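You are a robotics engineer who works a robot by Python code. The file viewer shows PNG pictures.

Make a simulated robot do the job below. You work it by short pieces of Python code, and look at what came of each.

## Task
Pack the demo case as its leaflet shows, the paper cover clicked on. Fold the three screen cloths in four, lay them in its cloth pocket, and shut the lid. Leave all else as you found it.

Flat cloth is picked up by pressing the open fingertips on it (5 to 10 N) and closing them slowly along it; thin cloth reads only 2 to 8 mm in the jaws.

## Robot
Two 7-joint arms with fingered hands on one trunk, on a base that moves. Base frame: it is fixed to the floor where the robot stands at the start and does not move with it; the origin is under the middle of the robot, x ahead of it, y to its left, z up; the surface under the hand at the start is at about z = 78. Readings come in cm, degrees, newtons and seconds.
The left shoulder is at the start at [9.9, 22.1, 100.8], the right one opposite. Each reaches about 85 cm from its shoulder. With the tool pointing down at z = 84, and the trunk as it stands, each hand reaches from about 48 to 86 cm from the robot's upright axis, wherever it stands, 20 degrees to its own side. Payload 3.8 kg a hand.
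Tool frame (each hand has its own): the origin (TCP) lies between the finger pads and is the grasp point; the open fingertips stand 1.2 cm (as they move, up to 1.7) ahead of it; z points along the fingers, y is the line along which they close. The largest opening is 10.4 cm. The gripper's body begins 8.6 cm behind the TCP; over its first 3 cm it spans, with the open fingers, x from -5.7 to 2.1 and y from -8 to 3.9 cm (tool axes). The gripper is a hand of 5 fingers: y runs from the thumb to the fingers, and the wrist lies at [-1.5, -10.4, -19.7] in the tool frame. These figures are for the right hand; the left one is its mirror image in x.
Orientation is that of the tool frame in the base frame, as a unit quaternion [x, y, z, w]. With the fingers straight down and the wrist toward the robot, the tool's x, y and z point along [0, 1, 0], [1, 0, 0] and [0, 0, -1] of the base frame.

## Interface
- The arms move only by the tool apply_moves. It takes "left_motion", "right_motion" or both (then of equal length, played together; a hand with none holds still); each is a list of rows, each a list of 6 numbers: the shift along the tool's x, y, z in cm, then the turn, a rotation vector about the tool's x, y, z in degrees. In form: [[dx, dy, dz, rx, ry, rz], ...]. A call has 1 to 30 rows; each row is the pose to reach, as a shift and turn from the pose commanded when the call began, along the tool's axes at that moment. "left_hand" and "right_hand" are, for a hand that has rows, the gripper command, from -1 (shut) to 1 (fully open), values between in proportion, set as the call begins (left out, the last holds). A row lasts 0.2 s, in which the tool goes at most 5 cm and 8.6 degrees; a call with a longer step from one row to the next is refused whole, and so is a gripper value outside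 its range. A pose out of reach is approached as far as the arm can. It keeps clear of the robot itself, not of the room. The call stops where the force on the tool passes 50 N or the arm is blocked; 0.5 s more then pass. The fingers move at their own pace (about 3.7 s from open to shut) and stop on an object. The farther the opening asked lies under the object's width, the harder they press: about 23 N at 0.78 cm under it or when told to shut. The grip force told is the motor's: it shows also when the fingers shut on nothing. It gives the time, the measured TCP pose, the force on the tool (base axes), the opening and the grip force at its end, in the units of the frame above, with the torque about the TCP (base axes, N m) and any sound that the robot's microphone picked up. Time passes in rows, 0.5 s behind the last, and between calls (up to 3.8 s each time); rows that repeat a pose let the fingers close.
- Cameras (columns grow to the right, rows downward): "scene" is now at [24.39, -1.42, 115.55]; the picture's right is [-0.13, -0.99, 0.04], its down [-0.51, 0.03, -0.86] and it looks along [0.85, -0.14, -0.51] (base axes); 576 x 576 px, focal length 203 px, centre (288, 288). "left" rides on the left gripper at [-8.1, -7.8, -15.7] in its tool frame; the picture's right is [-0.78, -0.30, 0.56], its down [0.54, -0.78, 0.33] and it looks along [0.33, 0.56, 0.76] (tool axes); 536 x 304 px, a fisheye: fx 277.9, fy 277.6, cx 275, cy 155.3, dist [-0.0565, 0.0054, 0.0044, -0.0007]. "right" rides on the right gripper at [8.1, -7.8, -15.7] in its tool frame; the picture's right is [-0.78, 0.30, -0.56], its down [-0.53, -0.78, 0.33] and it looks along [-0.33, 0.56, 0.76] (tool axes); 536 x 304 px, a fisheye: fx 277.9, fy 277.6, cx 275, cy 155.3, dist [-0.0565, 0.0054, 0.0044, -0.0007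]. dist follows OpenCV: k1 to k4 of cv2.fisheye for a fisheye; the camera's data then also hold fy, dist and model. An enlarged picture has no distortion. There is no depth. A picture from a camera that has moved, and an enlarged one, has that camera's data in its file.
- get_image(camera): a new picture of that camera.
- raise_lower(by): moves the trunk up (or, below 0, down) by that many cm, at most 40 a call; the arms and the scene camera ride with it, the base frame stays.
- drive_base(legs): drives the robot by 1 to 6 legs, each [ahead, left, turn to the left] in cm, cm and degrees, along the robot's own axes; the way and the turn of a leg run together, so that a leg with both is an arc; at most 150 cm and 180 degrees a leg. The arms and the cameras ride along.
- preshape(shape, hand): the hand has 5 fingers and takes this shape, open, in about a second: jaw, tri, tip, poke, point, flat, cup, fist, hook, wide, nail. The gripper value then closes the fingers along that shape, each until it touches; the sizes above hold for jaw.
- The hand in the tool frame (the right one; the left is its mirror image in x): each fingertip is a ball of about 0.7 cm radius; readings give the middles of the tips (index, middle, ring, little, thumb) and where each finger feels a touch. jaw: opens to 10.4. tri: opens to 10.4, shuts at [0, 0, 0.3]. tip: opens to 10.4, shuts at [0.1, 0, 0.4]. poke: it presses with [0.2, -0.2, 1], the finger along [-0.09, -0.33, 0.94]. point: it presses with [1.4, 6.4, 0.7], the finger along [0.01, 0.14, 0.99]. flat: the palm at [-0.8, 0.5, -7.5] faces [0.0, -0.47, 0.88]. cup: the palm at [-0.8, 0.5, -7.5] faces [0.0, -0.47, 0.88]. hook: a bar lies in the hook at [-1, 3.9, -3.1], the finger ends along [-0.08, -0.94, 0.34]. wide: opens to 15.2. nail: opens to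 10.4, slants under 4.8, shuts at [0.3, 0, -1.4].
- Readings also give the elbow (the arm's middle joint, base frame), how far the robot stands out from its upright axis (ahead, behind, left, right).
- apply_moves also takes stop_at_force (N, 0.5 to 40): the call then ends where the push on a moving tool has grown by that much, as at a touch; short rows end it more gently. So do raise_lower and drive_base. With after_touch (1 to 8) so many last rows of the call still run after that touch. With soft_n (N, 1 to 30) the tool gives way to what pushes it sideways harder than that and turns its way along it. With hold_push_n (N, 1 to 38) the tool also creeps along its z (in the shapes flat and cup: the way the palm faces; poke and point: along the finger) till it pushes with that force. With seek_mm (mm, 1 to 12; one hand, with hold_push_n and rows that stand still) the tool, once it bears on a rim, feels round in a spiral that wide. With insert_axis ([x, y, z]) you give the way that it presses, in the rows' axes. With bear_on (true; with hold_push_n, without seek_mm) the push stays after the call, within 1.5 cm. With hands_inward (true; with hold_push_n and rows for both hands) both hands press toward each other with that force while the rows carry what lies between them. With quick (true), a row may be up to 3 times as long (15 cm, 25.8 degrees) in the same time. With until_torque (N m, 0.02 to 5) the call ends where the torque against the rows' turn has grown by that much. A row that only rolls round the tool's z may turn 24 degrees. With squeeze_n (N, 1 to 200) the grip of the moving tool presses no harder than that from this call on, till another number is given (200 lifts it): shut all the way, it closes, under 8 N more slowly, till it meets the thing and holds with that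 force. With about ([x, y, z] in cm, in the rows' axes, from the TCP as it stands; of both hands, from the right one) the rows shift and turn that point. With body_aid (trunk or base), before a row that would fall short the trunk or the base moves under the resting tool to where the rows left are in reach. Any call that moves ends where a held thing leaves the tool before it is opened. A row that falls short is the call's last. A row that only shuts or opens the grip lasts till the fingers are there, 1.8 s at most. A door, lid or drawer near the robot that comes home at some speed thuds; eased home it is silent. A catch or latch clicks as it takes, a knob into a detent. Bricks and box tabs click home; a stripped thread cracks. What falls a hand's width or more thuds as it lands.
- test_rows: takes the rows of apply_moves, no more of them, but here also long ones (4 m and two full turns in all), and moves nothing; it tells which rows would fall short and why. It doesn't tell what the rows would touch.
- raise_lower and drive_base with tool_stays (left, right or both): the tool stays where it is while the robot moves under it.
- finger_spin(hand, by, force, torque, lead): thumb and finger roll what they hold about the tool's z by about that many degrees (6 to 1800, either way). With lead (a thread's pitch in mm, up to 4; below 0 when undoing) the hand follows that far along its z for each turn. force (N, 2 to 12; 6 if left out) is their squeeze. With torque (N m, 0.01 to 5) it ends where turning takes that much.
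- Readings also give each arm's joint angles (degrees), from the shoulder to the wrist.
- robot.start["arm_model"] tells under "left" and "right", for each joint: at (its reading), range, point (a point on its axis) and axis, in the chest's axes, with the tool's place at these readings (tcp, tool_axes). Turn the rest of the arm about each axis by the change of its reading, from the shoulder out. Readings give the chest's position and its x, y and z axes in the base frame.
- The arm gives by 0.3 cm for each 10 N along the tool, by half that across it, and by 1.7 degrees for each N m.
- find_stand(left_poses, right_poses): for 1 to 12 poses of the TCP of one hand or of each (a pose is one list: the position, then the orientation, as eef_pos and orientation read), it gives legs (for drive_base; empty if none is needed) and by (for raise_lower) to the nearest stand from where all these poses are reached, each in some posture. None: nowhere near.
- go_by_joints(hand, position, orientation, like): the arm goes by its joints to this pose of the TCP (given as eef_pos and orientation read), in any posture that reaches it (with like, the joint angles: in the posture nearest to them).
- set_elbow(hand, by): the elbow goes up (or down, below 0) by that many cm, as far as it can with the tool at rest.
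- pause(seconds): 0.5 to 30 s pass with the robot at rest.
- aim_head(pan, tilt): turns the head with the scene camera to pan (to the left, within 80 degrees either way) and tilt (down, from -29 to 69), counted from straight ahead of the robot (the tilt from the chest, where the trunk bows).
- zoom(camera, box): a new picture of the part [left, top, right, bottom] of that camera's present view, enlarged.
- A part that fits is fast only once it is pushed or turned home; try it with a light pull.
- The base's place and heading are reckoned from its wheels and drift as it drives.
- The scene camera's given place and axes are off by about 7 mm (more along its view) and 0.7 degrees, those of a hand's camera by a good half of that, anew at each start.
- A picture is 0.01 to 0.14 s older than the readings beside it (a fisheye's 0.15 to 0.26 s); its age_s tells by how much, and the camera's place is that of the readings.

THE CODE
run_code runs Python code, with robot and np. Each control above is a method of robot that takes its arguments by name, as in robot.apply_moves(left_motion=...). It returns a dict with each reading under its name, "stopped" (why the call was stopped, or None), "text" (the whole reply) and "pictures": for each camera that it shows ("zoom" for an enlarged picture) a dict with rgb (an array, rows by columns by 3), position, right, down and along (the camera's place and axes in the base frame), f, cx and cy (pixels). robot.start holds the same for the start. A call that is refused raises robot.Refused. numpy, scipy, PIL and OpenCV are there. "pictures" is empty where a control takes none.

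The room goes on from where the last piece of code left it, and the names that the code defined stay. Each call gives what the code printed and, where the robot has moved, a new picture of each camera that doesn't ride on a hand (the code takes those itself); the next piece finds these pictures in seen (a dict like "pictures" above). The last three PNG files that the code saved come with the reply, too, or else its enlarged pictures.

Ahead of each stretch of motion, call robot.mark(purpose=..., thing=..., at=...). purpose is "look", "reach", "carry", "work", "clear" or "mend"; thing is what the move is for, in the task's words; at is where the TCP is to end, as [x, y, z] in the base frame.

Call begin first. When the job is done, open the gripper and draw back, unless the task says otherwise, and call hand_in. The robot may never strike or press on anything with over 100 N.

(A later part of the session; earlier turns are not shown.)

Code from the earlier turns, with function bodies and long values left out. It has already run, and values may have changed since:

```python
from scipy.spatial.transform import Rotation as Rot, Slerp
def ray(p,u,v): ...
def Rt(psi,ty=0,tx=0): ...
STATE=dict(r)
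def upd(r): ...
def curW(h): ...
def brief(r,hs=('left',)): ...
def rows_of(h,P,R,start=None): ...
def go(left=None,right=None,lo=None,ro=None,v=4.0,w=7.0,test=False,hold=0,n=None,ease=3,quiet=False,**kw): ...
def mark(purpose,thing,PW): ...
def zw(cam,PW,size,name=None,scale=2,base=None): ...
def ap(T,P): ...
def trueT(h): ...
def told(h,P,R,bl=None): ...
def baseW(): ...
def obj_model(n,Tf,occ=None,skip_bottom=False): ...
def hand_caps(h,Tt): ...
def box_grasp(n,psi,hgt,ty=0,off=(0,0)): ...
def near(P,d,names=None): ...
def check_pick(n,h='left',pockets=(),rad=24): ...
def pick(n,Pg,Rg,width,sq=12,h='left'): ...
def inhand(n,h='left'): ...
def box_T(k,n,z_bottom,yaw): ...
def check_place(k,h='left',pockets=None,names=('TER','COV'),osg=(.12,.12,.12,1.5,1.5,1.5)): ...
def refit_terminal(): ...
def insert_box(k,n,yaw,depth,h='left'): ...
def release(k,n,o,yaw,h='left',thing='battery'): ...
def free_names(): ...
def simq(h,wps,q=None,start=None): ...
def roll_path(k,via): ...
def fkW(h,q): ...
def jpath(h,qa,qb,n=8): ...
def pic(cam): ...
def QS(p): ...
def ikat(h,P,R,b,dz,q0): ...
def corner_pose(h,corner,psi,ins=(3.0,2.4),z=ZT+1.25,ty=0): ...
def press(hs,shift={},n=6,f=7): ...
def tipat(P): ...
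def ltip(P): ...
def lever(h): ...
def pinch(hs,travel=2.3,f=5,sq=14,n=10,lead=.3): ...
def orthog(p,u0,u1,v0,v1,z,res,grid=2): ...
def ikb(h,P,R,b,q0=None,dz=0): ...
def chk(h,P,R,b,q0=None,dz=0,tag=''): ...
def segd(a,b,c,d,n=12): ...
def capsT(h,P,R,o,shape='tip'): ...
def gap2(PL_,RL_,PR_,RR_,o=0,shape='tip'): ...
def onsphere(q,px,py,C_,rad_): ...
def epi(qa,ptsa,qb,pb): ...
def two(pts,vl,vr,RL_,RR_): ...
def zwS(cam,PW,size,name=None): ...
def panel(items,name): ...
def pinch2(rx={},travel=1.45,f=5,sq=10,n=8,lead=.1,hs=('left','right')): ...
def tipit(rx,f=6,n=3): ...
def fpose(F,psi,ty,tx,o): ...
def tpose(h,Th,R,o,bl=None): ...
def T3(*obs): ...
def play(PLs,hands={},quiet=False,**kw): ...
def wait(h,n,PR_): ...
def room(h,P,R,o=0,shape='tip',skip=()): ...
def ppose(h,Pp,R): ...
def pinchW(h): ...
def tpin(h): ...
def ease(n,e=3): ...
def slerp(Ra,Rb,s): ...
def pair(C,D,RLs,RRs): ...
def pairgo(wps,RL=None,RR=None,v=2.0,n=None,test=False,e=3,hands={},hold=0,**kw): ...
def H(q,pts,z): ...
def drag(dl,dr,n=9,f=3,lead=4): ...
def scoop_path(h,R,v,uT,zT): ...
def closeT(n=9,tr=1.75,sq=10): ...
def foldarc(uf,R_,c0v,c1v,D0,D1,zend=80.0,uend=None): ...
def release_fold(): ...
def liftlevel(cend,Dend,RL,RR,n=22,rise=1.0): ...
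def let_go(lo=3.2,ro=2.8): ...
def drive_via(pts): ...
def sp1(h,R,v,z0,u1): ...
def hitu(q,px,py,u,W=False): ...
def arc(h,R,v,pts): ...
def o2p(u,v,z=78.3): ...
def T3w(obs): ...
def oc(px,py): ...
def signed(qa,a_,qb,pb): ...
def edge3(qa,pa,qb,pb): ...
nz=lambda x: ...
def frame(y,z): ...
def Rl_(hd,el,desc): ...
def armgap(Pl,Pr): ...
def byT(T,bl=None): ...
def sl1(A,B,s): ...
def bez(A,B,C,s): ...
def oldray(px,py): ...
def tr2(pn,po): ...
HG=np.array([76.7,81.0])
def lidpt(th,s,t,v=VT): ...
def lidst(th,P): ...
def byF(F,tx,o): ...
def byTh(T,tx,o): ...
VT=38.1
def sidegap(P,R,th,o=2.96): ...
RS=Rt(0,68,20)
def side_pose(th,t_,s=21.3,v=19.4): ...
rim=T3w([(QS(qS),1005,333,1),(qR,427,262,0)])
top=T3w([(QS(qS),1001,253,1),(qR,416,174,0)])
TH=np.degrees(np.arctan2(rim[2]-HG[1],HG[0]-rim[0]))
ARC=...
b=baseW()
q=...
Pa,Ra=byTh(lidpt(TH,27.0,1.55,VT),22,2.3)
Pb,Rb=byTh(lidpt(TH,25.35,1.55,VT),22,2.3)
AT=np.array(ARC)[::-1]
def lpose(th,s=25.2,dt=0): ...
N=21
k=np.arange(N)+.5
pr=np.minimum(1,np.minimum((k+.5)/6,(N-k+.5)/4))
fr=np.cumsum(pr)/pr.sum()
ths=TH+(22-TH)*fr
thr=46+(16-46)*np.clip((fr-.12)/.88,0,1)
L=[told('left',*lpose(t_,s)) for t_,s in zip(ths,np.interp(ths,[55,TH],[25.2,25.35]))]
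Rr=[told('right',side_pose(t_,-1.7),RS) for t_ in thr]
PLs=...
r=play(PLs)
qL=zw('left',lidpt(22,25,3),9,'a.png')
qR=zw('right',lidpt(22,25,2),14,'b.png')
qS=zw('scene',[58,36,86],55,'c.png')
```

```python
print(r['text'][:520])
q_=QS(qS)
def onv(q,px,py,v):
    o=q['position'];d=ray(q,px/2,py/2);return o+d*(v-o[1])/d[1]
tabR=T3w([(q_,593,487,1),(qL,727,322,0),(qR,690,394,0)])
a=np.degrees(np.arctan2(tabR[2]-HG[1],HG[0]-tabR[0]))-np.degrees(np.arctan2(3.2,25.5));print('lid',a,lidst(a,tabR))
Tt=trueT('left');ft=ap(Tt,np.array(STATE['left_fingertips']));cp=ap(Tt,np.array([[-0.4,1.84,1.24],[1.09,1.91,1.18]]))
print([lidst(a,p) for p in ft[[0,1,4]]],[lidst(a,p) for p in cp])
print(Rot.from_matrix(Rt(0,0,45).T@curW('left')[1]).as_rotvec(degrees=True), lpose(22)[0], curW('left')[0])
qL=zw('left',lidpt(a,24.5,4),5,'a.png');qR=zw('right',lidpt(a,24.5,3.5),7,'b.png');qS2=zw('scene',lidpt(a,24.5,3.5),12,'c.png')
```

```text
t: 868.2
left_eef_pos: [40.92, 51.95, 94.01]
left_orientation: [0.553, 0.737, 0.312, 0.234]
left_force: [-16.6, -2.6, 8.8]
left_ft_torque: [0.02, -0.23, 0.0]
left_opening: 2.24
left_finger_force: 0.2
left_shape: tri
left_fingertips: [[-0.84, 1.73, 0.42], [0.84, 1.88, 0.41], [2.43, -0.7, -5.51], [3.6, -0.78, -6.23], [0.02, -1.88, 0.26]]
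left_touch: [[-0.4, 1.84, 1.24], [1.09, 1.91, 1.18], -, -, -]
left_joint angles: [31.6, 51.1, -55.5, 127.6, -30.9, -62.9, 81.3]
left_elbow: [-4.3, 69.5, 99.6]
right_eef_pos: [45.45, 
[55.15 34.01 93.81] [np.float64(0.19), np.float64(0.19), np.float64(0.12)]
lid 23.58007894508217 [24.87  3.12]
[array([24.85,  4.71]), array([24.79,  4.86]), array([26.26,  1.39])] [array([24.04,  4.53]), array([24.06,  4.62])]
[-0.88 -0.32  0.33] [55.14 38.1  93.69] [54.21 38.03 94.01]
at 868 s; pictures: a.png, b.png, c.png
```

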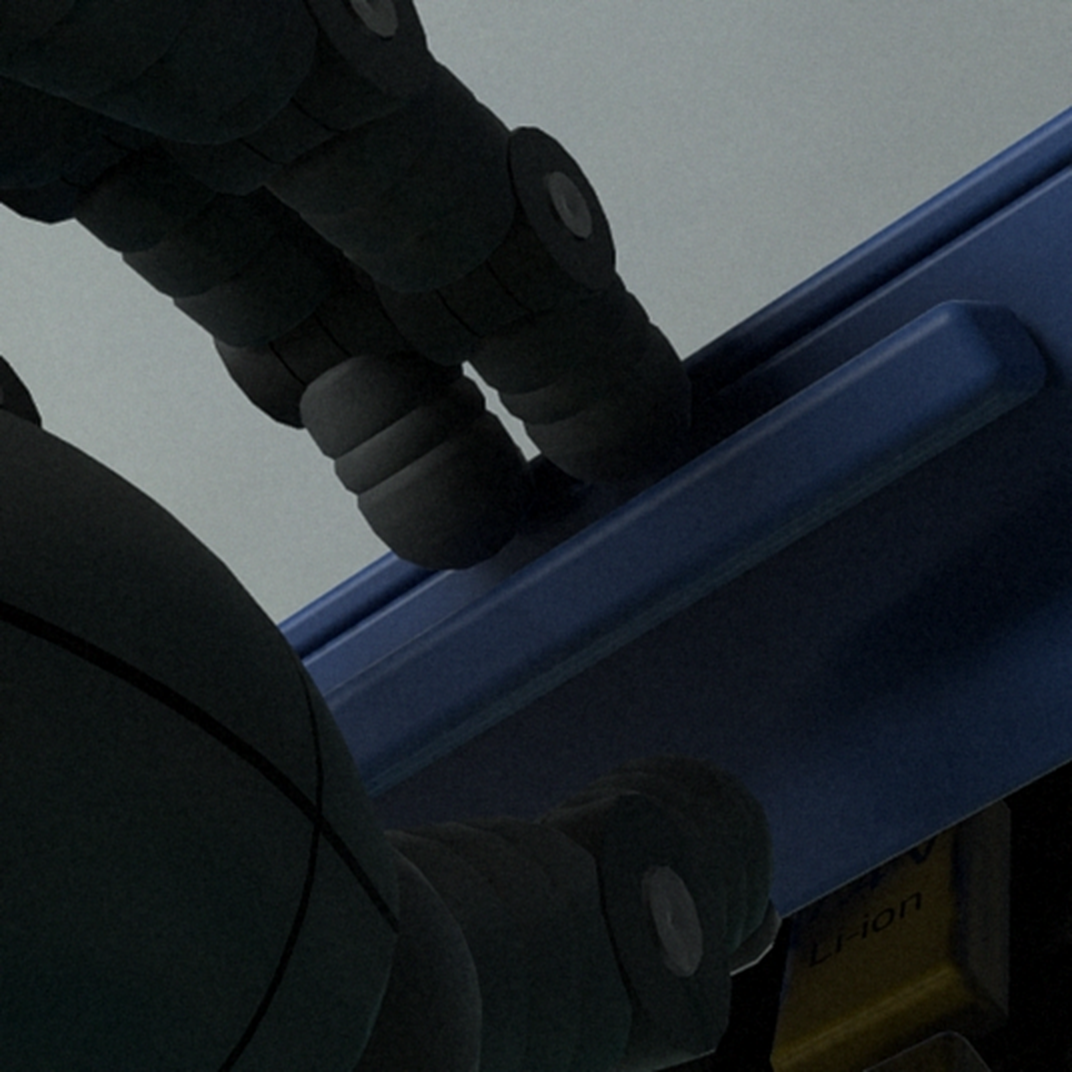

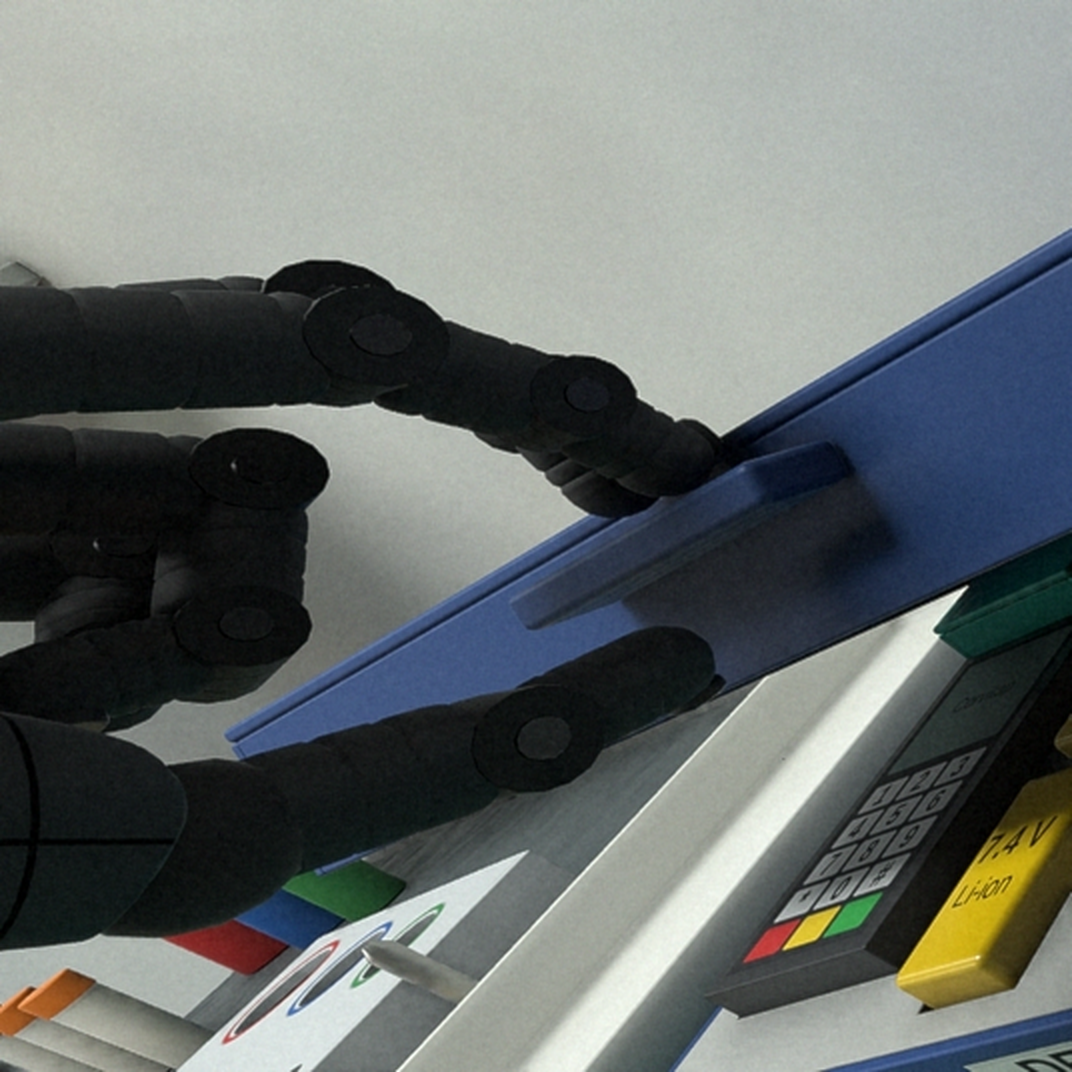

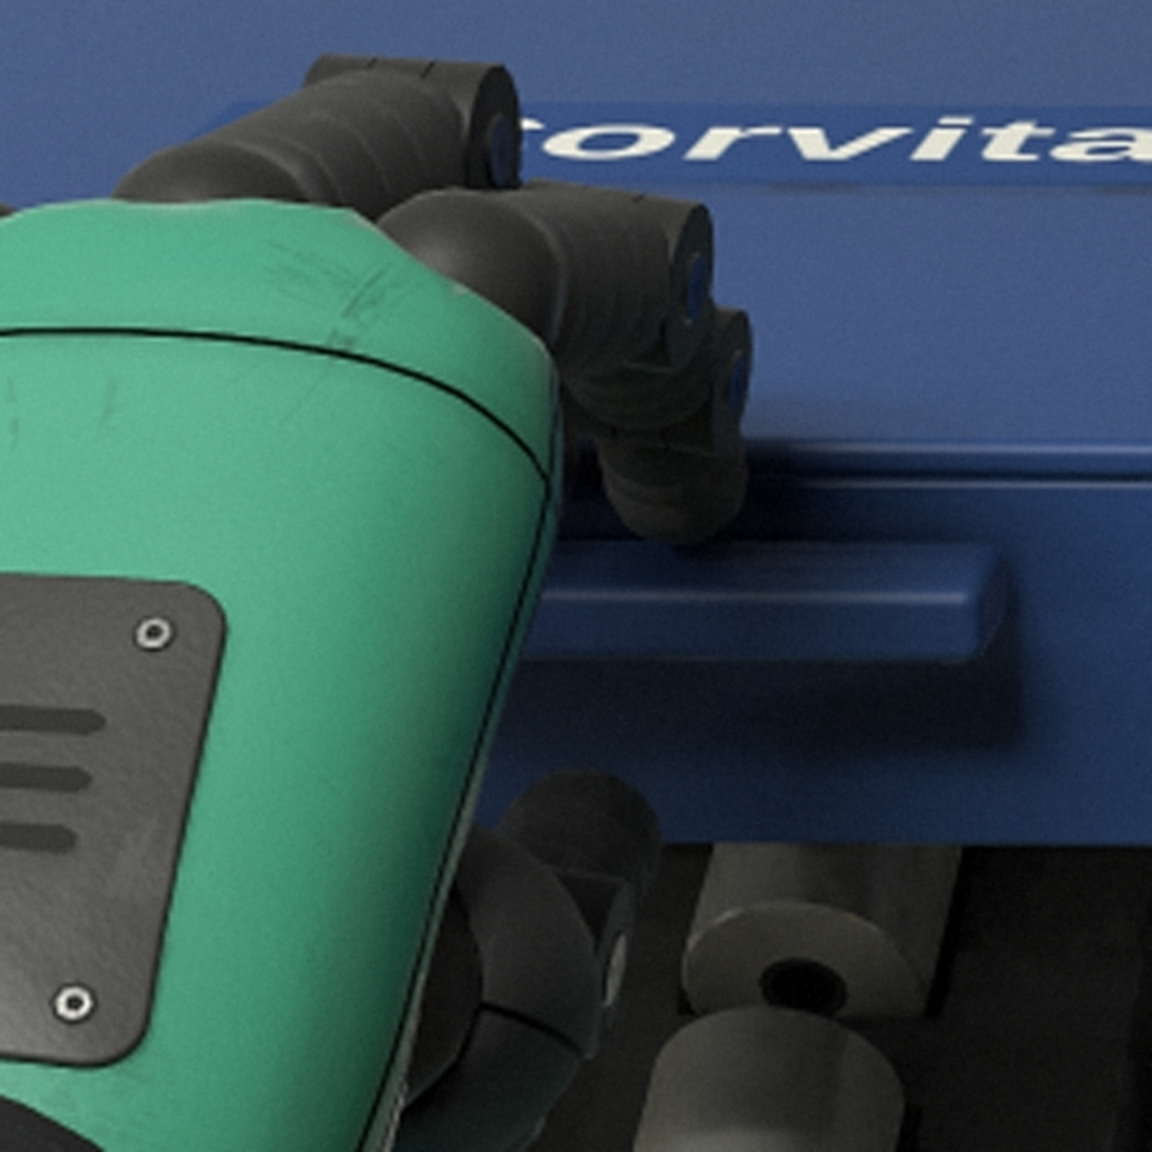

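```python
def onz(q,px,py,z):
    o=q['position'];d=ray(q,px/2,py/2);return (o+d*(z-o[2])/d[2]).round(2)
print(onz(q_,989,736,80.95),onz(q_,67,727,80.95))
print(onv(q_,1007,551,17.3),onv(q_,1011,456,17.3))
for p in (onv(q_,1007,551,17.3),onv(q_,1011,456,17.3)): print(lidst(23.6,p))
```

```text
[52.9  17.36 80.95] [52.87 59.23 80.95]
[54.68 17.3  91.03] [56.46 17.3  94.67]
[24.2   0.37]
[24.02  4.43]
at 868 s; pictures: none, as the robot has not moved
```

```python
st=told('left',*lpose(22))
seq=[(21.7,25.45),(20.8,25.6),(19.5,25.6),(18.1,25.6),(16.8,25.6),(15.7,25.6),(15.1,25.65),(14.9,25.9),(14.9,26.3),(15.0,26.55)]
L=[told('left',*lpose(a,s)) for a,s in seq]
mark('mend','lid',lpose(*seq[-1])[0])
r=upd(robot.apply_moves(left_motion=rows_of('left',[a[0] for a in L],[a[1] for a in L],start=st)));brief(r,('left','right'))
qL=zw('left',lidpt(17,25,3),9,'a.png');qR=zw('right',lidpt(17,25,2),14,'b.png');qS=zw('scene',[56,28,87],32,'c.png')
```

```text
t 870.7 stopped: None [('left_touch', [[-0.55, 2.41, 1.31], None, None, None, None])]
  left W [52.27 38.14 90.95] F [-2.9, -0.3, 0.4] T [-0.01, 0.02, 0.0] open 2.44 grip 0.0 elbow [13.81 68.03 98.91] q [25.7, 52.0, -58.7, 126.4, -45.3, -62.6, 90.4]
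  right W [53.69 19.75 84.71] F [0.1, 0.1, -0.2] T [0.05, -0.05, 0.03] open 2.96 grip 0.2 elbow [ 7.66 -9.23 90.32] q [4.4, 25.7, -23.9, 105.7, 34.9, -14.5, 58.5]
at 871 s; pictures: scene, a.png, b.png, c.png
```

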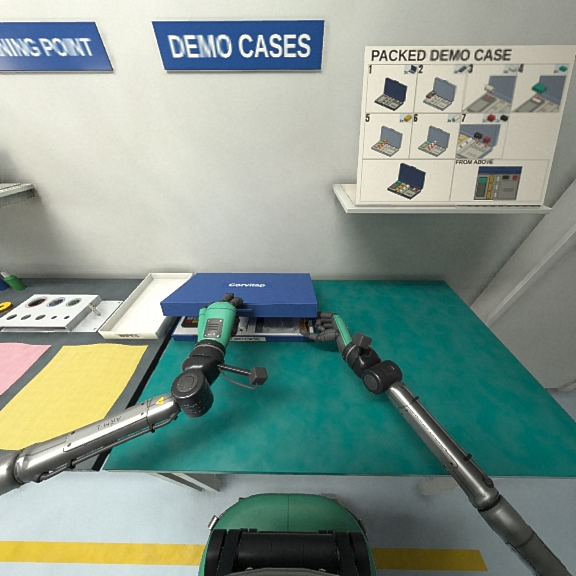

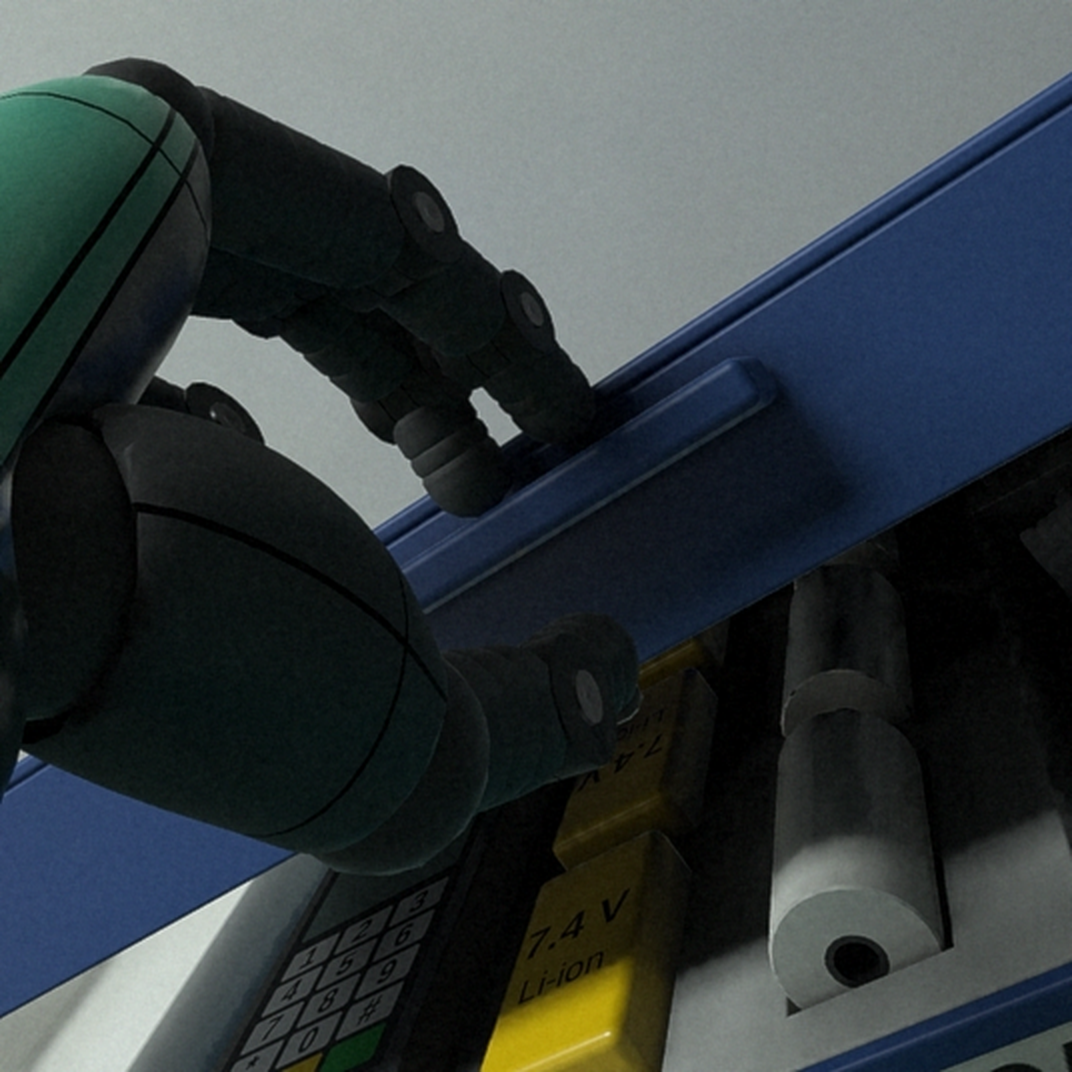

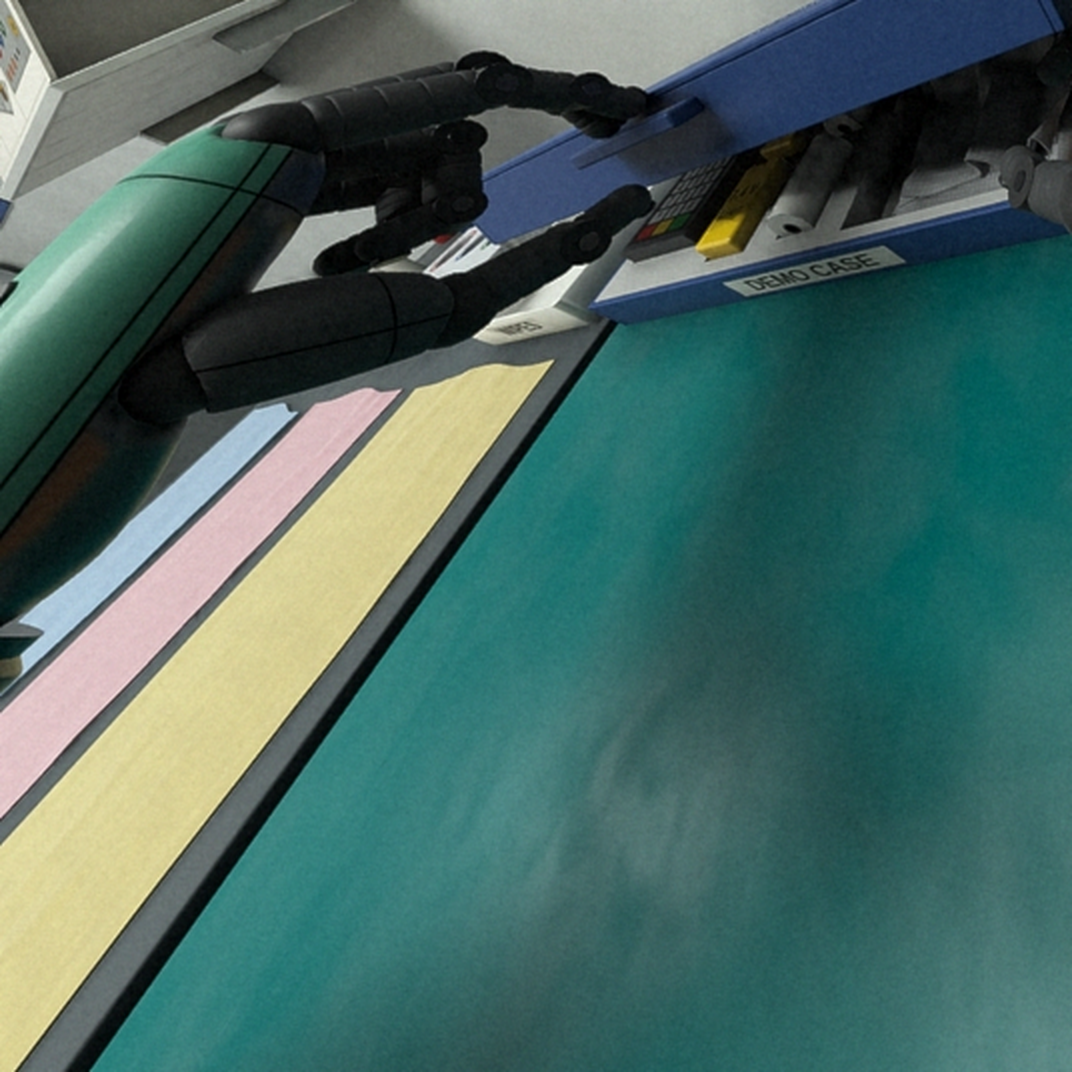

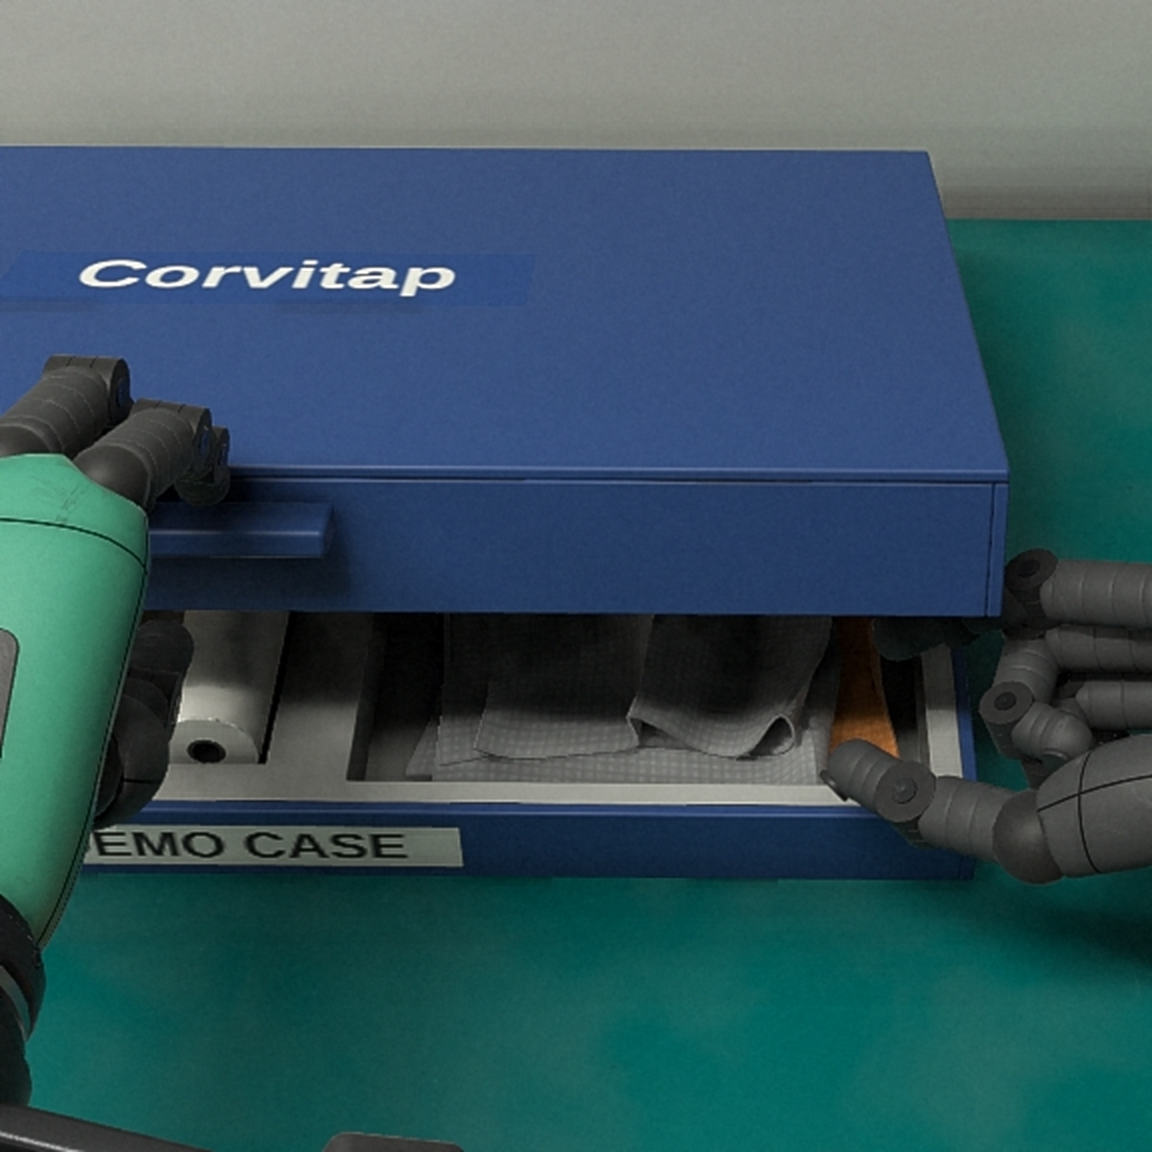

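```python
q_=QS(qS)
p1,p2=onv(q_,1001,617,17.3),onv(q_,1008,469,17.3)
for p in (p1,p2): print(p.round(2),lidst(16.5,p))
rim=T3w([(q_,1001,617,1),(qR,1062,31,0)])
tab=T3w([(q_,325,543,1),(qL,755,385,0),(qR,672,112,0)]);print(lidst(16.5,rim),lidst(16.5,tab))
Tt=trueT('left');ft=ap(Tt,np.array(STATE['left_fingertips']));cp=ap(Tt,np.array([[-0.55, 2.41, 1.31]]))
print(STATE['left_fingertips'],[lidst(16.5,p) for p in ft[[0,1,4]]],[lidst(16.5,p) for p in cp])
th_=T3w([(q_,160,650,1),(qL,590,660,0),(qR,630,205,0)]);ix=T3w([(q_,203,480,1),(qL,555,405,0),(qR,633,102,0)]);print(lidst(16.5,th_),lidst(16.5,ix))
```

```text
[53.28 17.3  88.44] [24.57  0.49]
[54.94 17.3  92.1 ] [24.02  4.47]
[53.55 17.26 88.11] [np.float64(0.02), np.float64(0.02)]
[53.16 34.04 91.21] [np.float64(0.18), np.float64(0.18), np.float64(0.13)]
[24.22  0.25] [25.47  3.1 ]
[[-0.91, 2.29, 0.55], [0.86, 1.88, 0.38], [2.43, -0.7, -5.51], [3.6, -0.78, -6.23], [0.02, -1.88, 0.26]] [array([24.82,  4.79]), array([25.13,  4.48]), array([26.76,  1.09])] [array([24.08,  4.6 ])]
[51.24 38.06 89.21] [np.float64(0.18), np.float64(0.23), np.float64(0.2)]
[54.28 37.18 92.2 ] [np.float64(0.12), np.float64(0.18), np.float64(0.13)]
[26.75  0.64] [24.67  4.37]
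at 871 s; pictures: none, as the robot has not moved
```

```python
W=[told('left',*lpose(15.3,26.95),0.2),told('left',*lpose(17.6,26.95),0.4),told('left',*lpose(17.5,25.3))]
mark('mend','lid',lpose(17.5,25.3)[0])
r=go(left=W,v=0.5,w=2,ease=1,stop_at_force=5);brief(r,('right',))
qL=zw('left',lidpt(17,25,3),9,'a.png');qR=zw('right',lidpt(17,25,2),6,'b.png');qS=zw('scene',[56,28,87],32,'c.png')
```

```text
t 872.3 stopped: stopped in row 6 (left hand): the force on the tool changed by as much as was asked; the commanded pose now lies on the row's line, as far along as the tool got [('left_touch', [None, None, None, None, [0.04, -1.73, 0.96]]), ('right_touch', [[0.65, 3.39, -2.31], None, None, None, None])]
  left W [53.03 38.05 92.09] F [-2.2, -0.5, 1.1] T [-0.02, 0.06, 0.01] open 2.44 grip 0.0 elbow [14.68 67.79 98.9 ] q [27.7, 51.1, -57.3, 127.1, -39.7, -63.3, 85.8]
t 872.3 stopped: stopped in row 6 (left hand): the force on the tool changed by as much as was asked; the commanded pose now lies on the row's line, as far along as the tool got [('left_touch', [None, None, None, None, [0.04, -1.73, 0.96]]), ('right_touch', [[0.65, 3.39, -2.31], None, None, None, None])]
  right W [53.65 19.74 84.6 ] F [-0.3, 0.2, -1.4] T [0.01, 0.04, -0.02] open 3.0 grip 0.0 elbow [ 7.66 -9.23 90.32] q [4.3, 25.7, -23.9, 105.6, 35.0, -14.4, 58.6]
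at 872 s; pictures: scene, a.png, b.png, c.png
```

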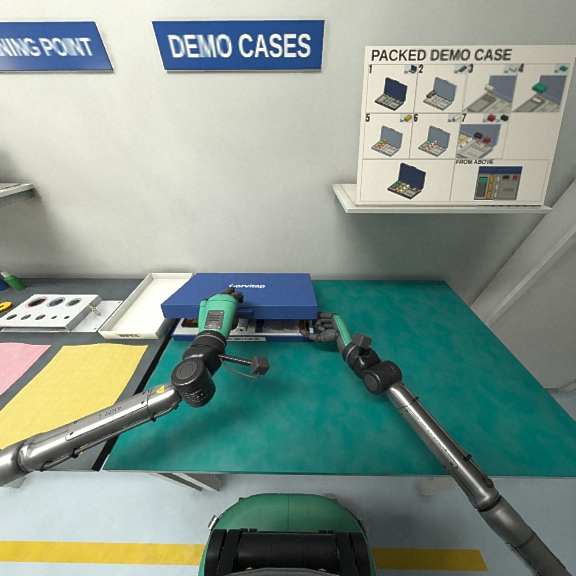

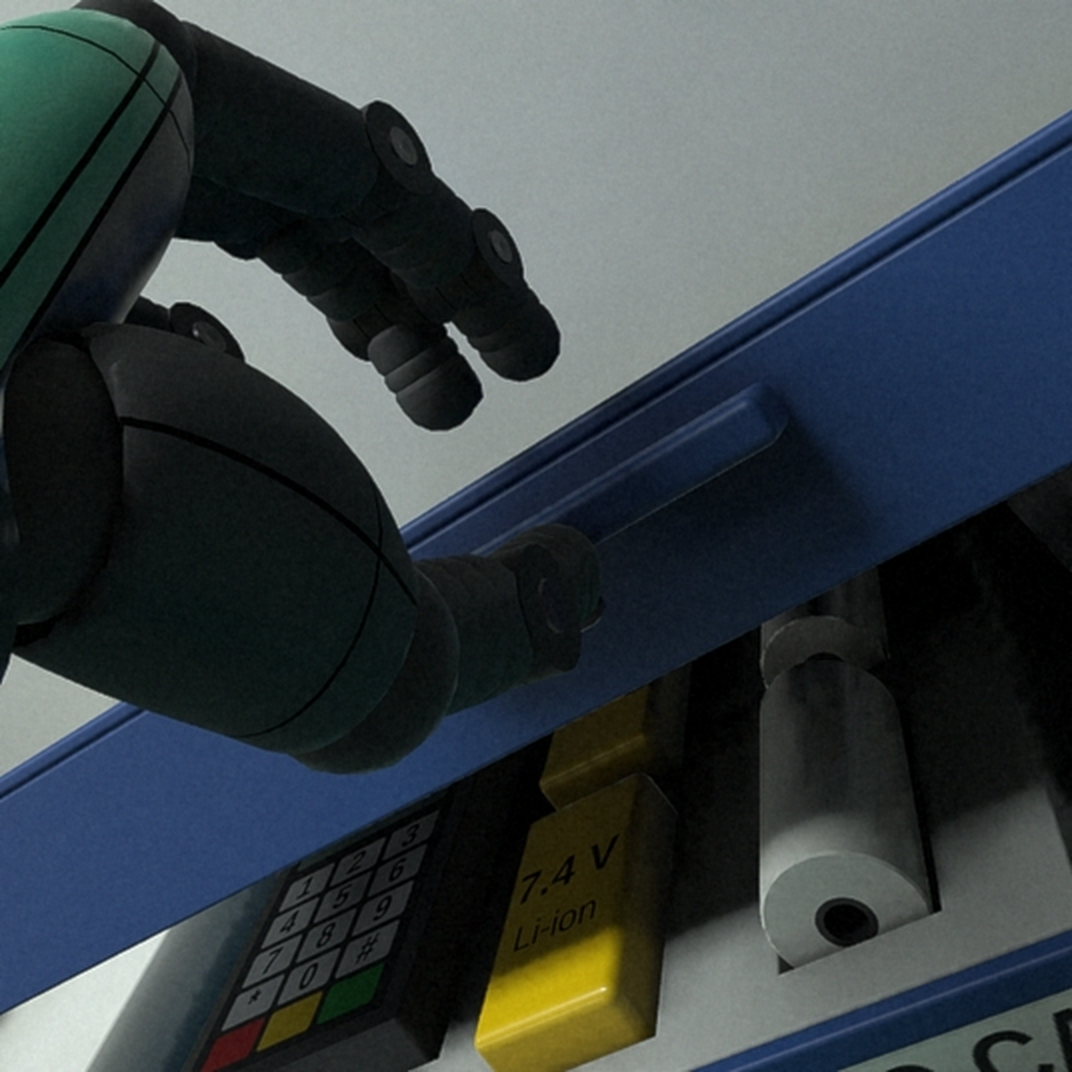

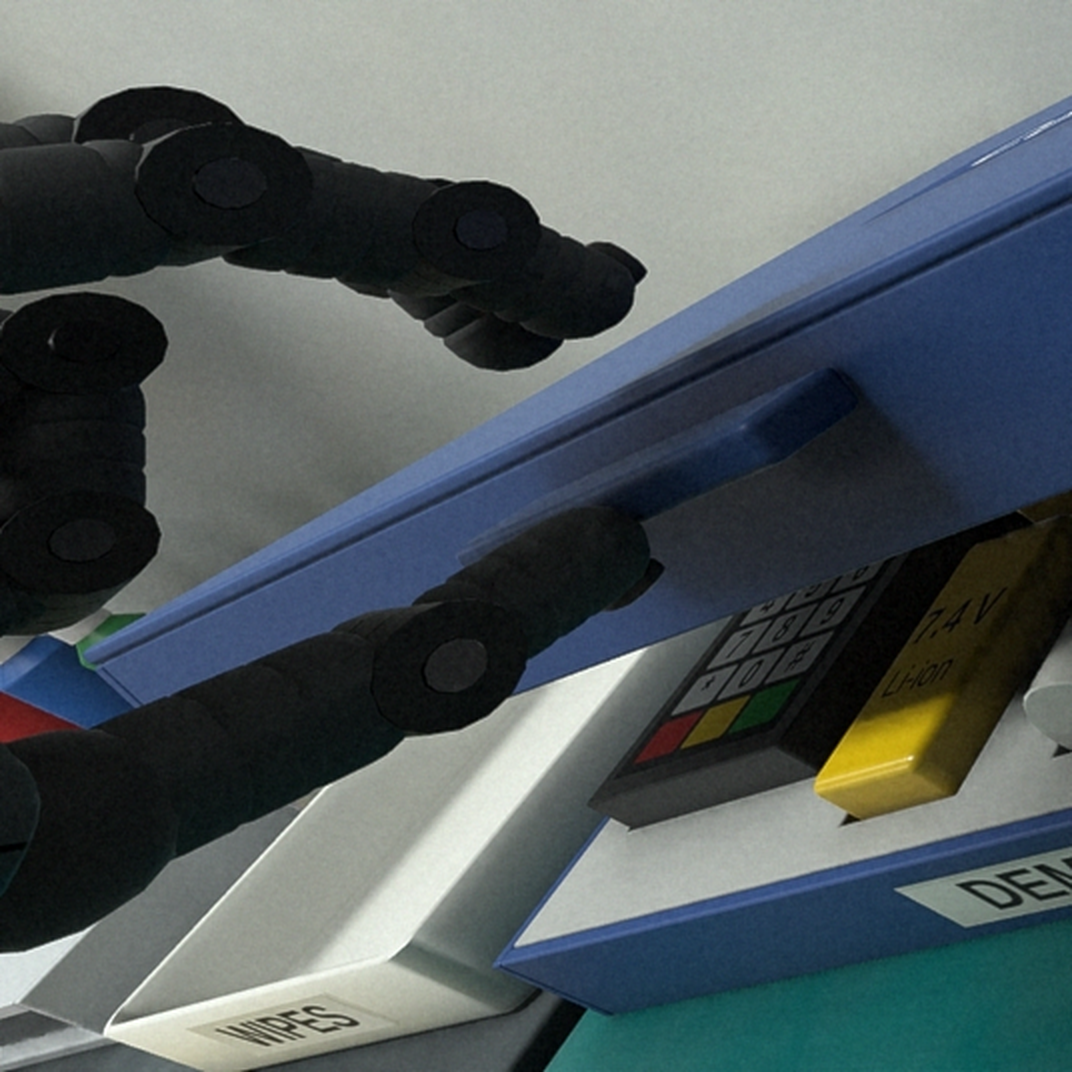

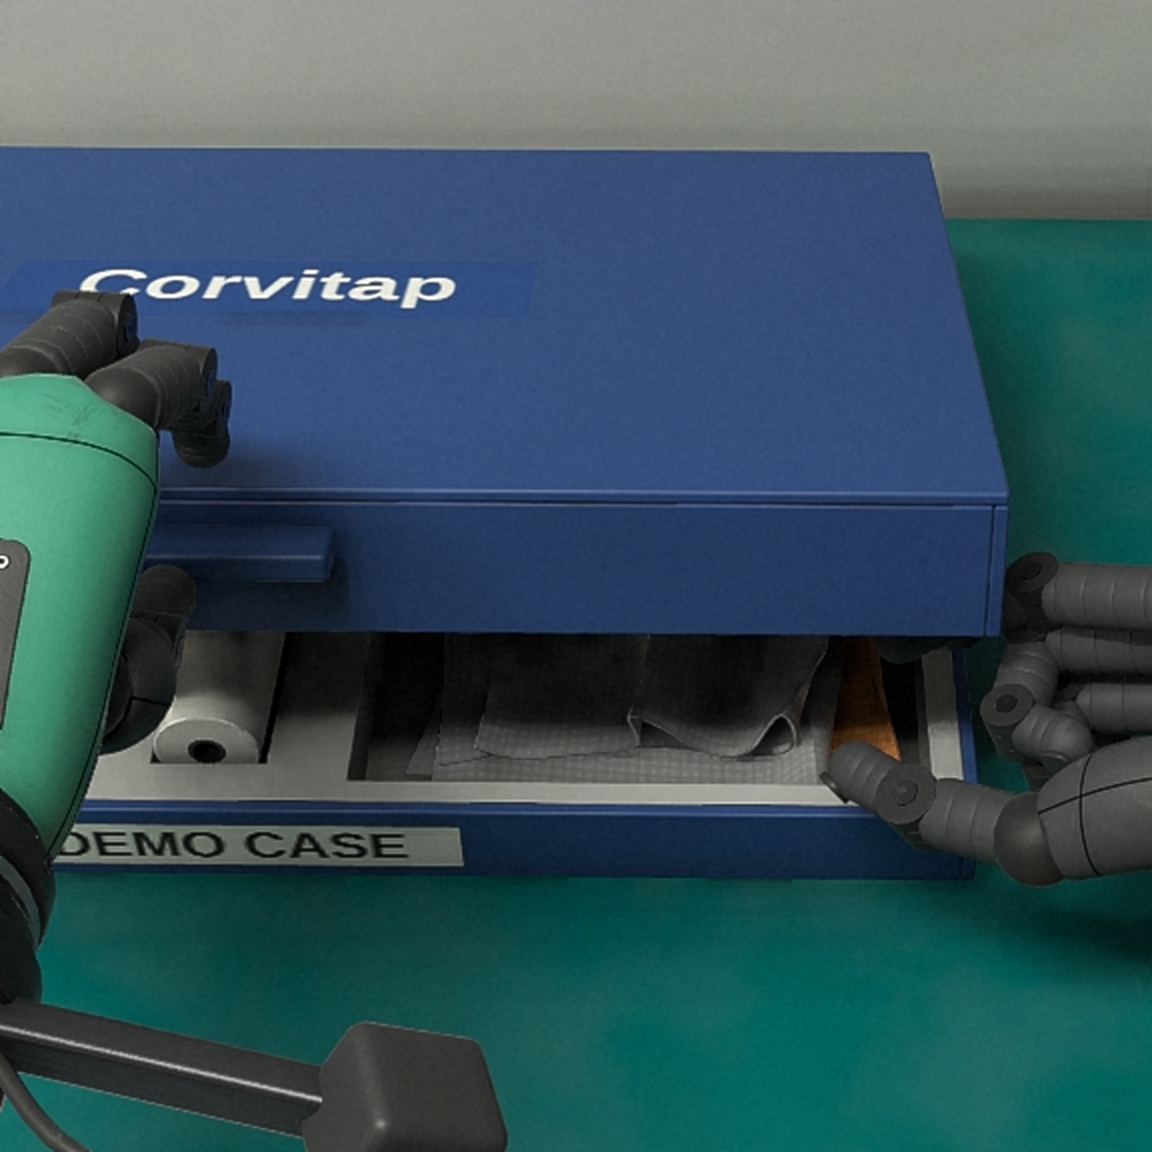

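```python
Tt=trueT('left');ft=ap(Tt,np.array(STATE['left_fingertips']));cp=ap(Tt,np.array([[0.04, -1.73, 0.96]]))
print([lidst(15.85,p) for p in ft[[0,1,4]]],[lidst(15.85,p) for p in cp])
W=[told('left',*lpose(17.3,26.6),0.15),told('left',*lpose(15.8,26.55),0.3),told('left',*lpose(15.8,25.15))]
mark('mend','lid',lpose(15.8,25.15)[0])
r=go(left=W,lo=2.8,v=0.45,w=2,ease=1,stop_at_force=5);brief(r,('right',))
Tt=trueT('left');ft=ap(Tt,np.array(STATE['left_fingertips']));print([lidst(15.85,p) for p in ft[[0,1,4]]])
qL=zw('left',lidpt(16,25,3),9,'a.png');qR=zw('right',lidpt(16,25,2),6,'b.png');qS=zw('scene',[56,28,87],32,'c.png')
```

```text
[array([24.61,  6.03]), array([24.62,  6.04]), array([26.35,  2.59])] [array([25.68,  2.54])]
t 873.8 stopped: None [('right_touch', [[0.54, 3.28, -2.46], None, None, None, None])]
  left W [53.97 38.1  90.87] F [-0.5, 0.1, 0.3] T [-0.03, 0.02, -0.01] open 2.8 grip 0.1 elbow [14.62 67.29 98.39] q [27.1, 49.7, -57.6, 123.7, -43.3, -61.4, 88.4]
t 873.8 stopped: None [('right_touch', [[0.54, 3.28, -2.46], None, None, None, None])]
  right W [53.69 19.73 84.57] F [-0.1, -0.2, -1.3] T [0.04, 0.02, -0.03] open 2.68 grip 0.1 elbow [ 7.66 -9.23 90.32] q [4.3, 25.7, -23.9, 105.6, 35.0, -14.4, 58.6]
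[array([23.29,  5.31]), array([23.36,  5.26]), array([25.23,  1.46])]
at 874 s; pictures: scene, a.png, b.png, c.png
```

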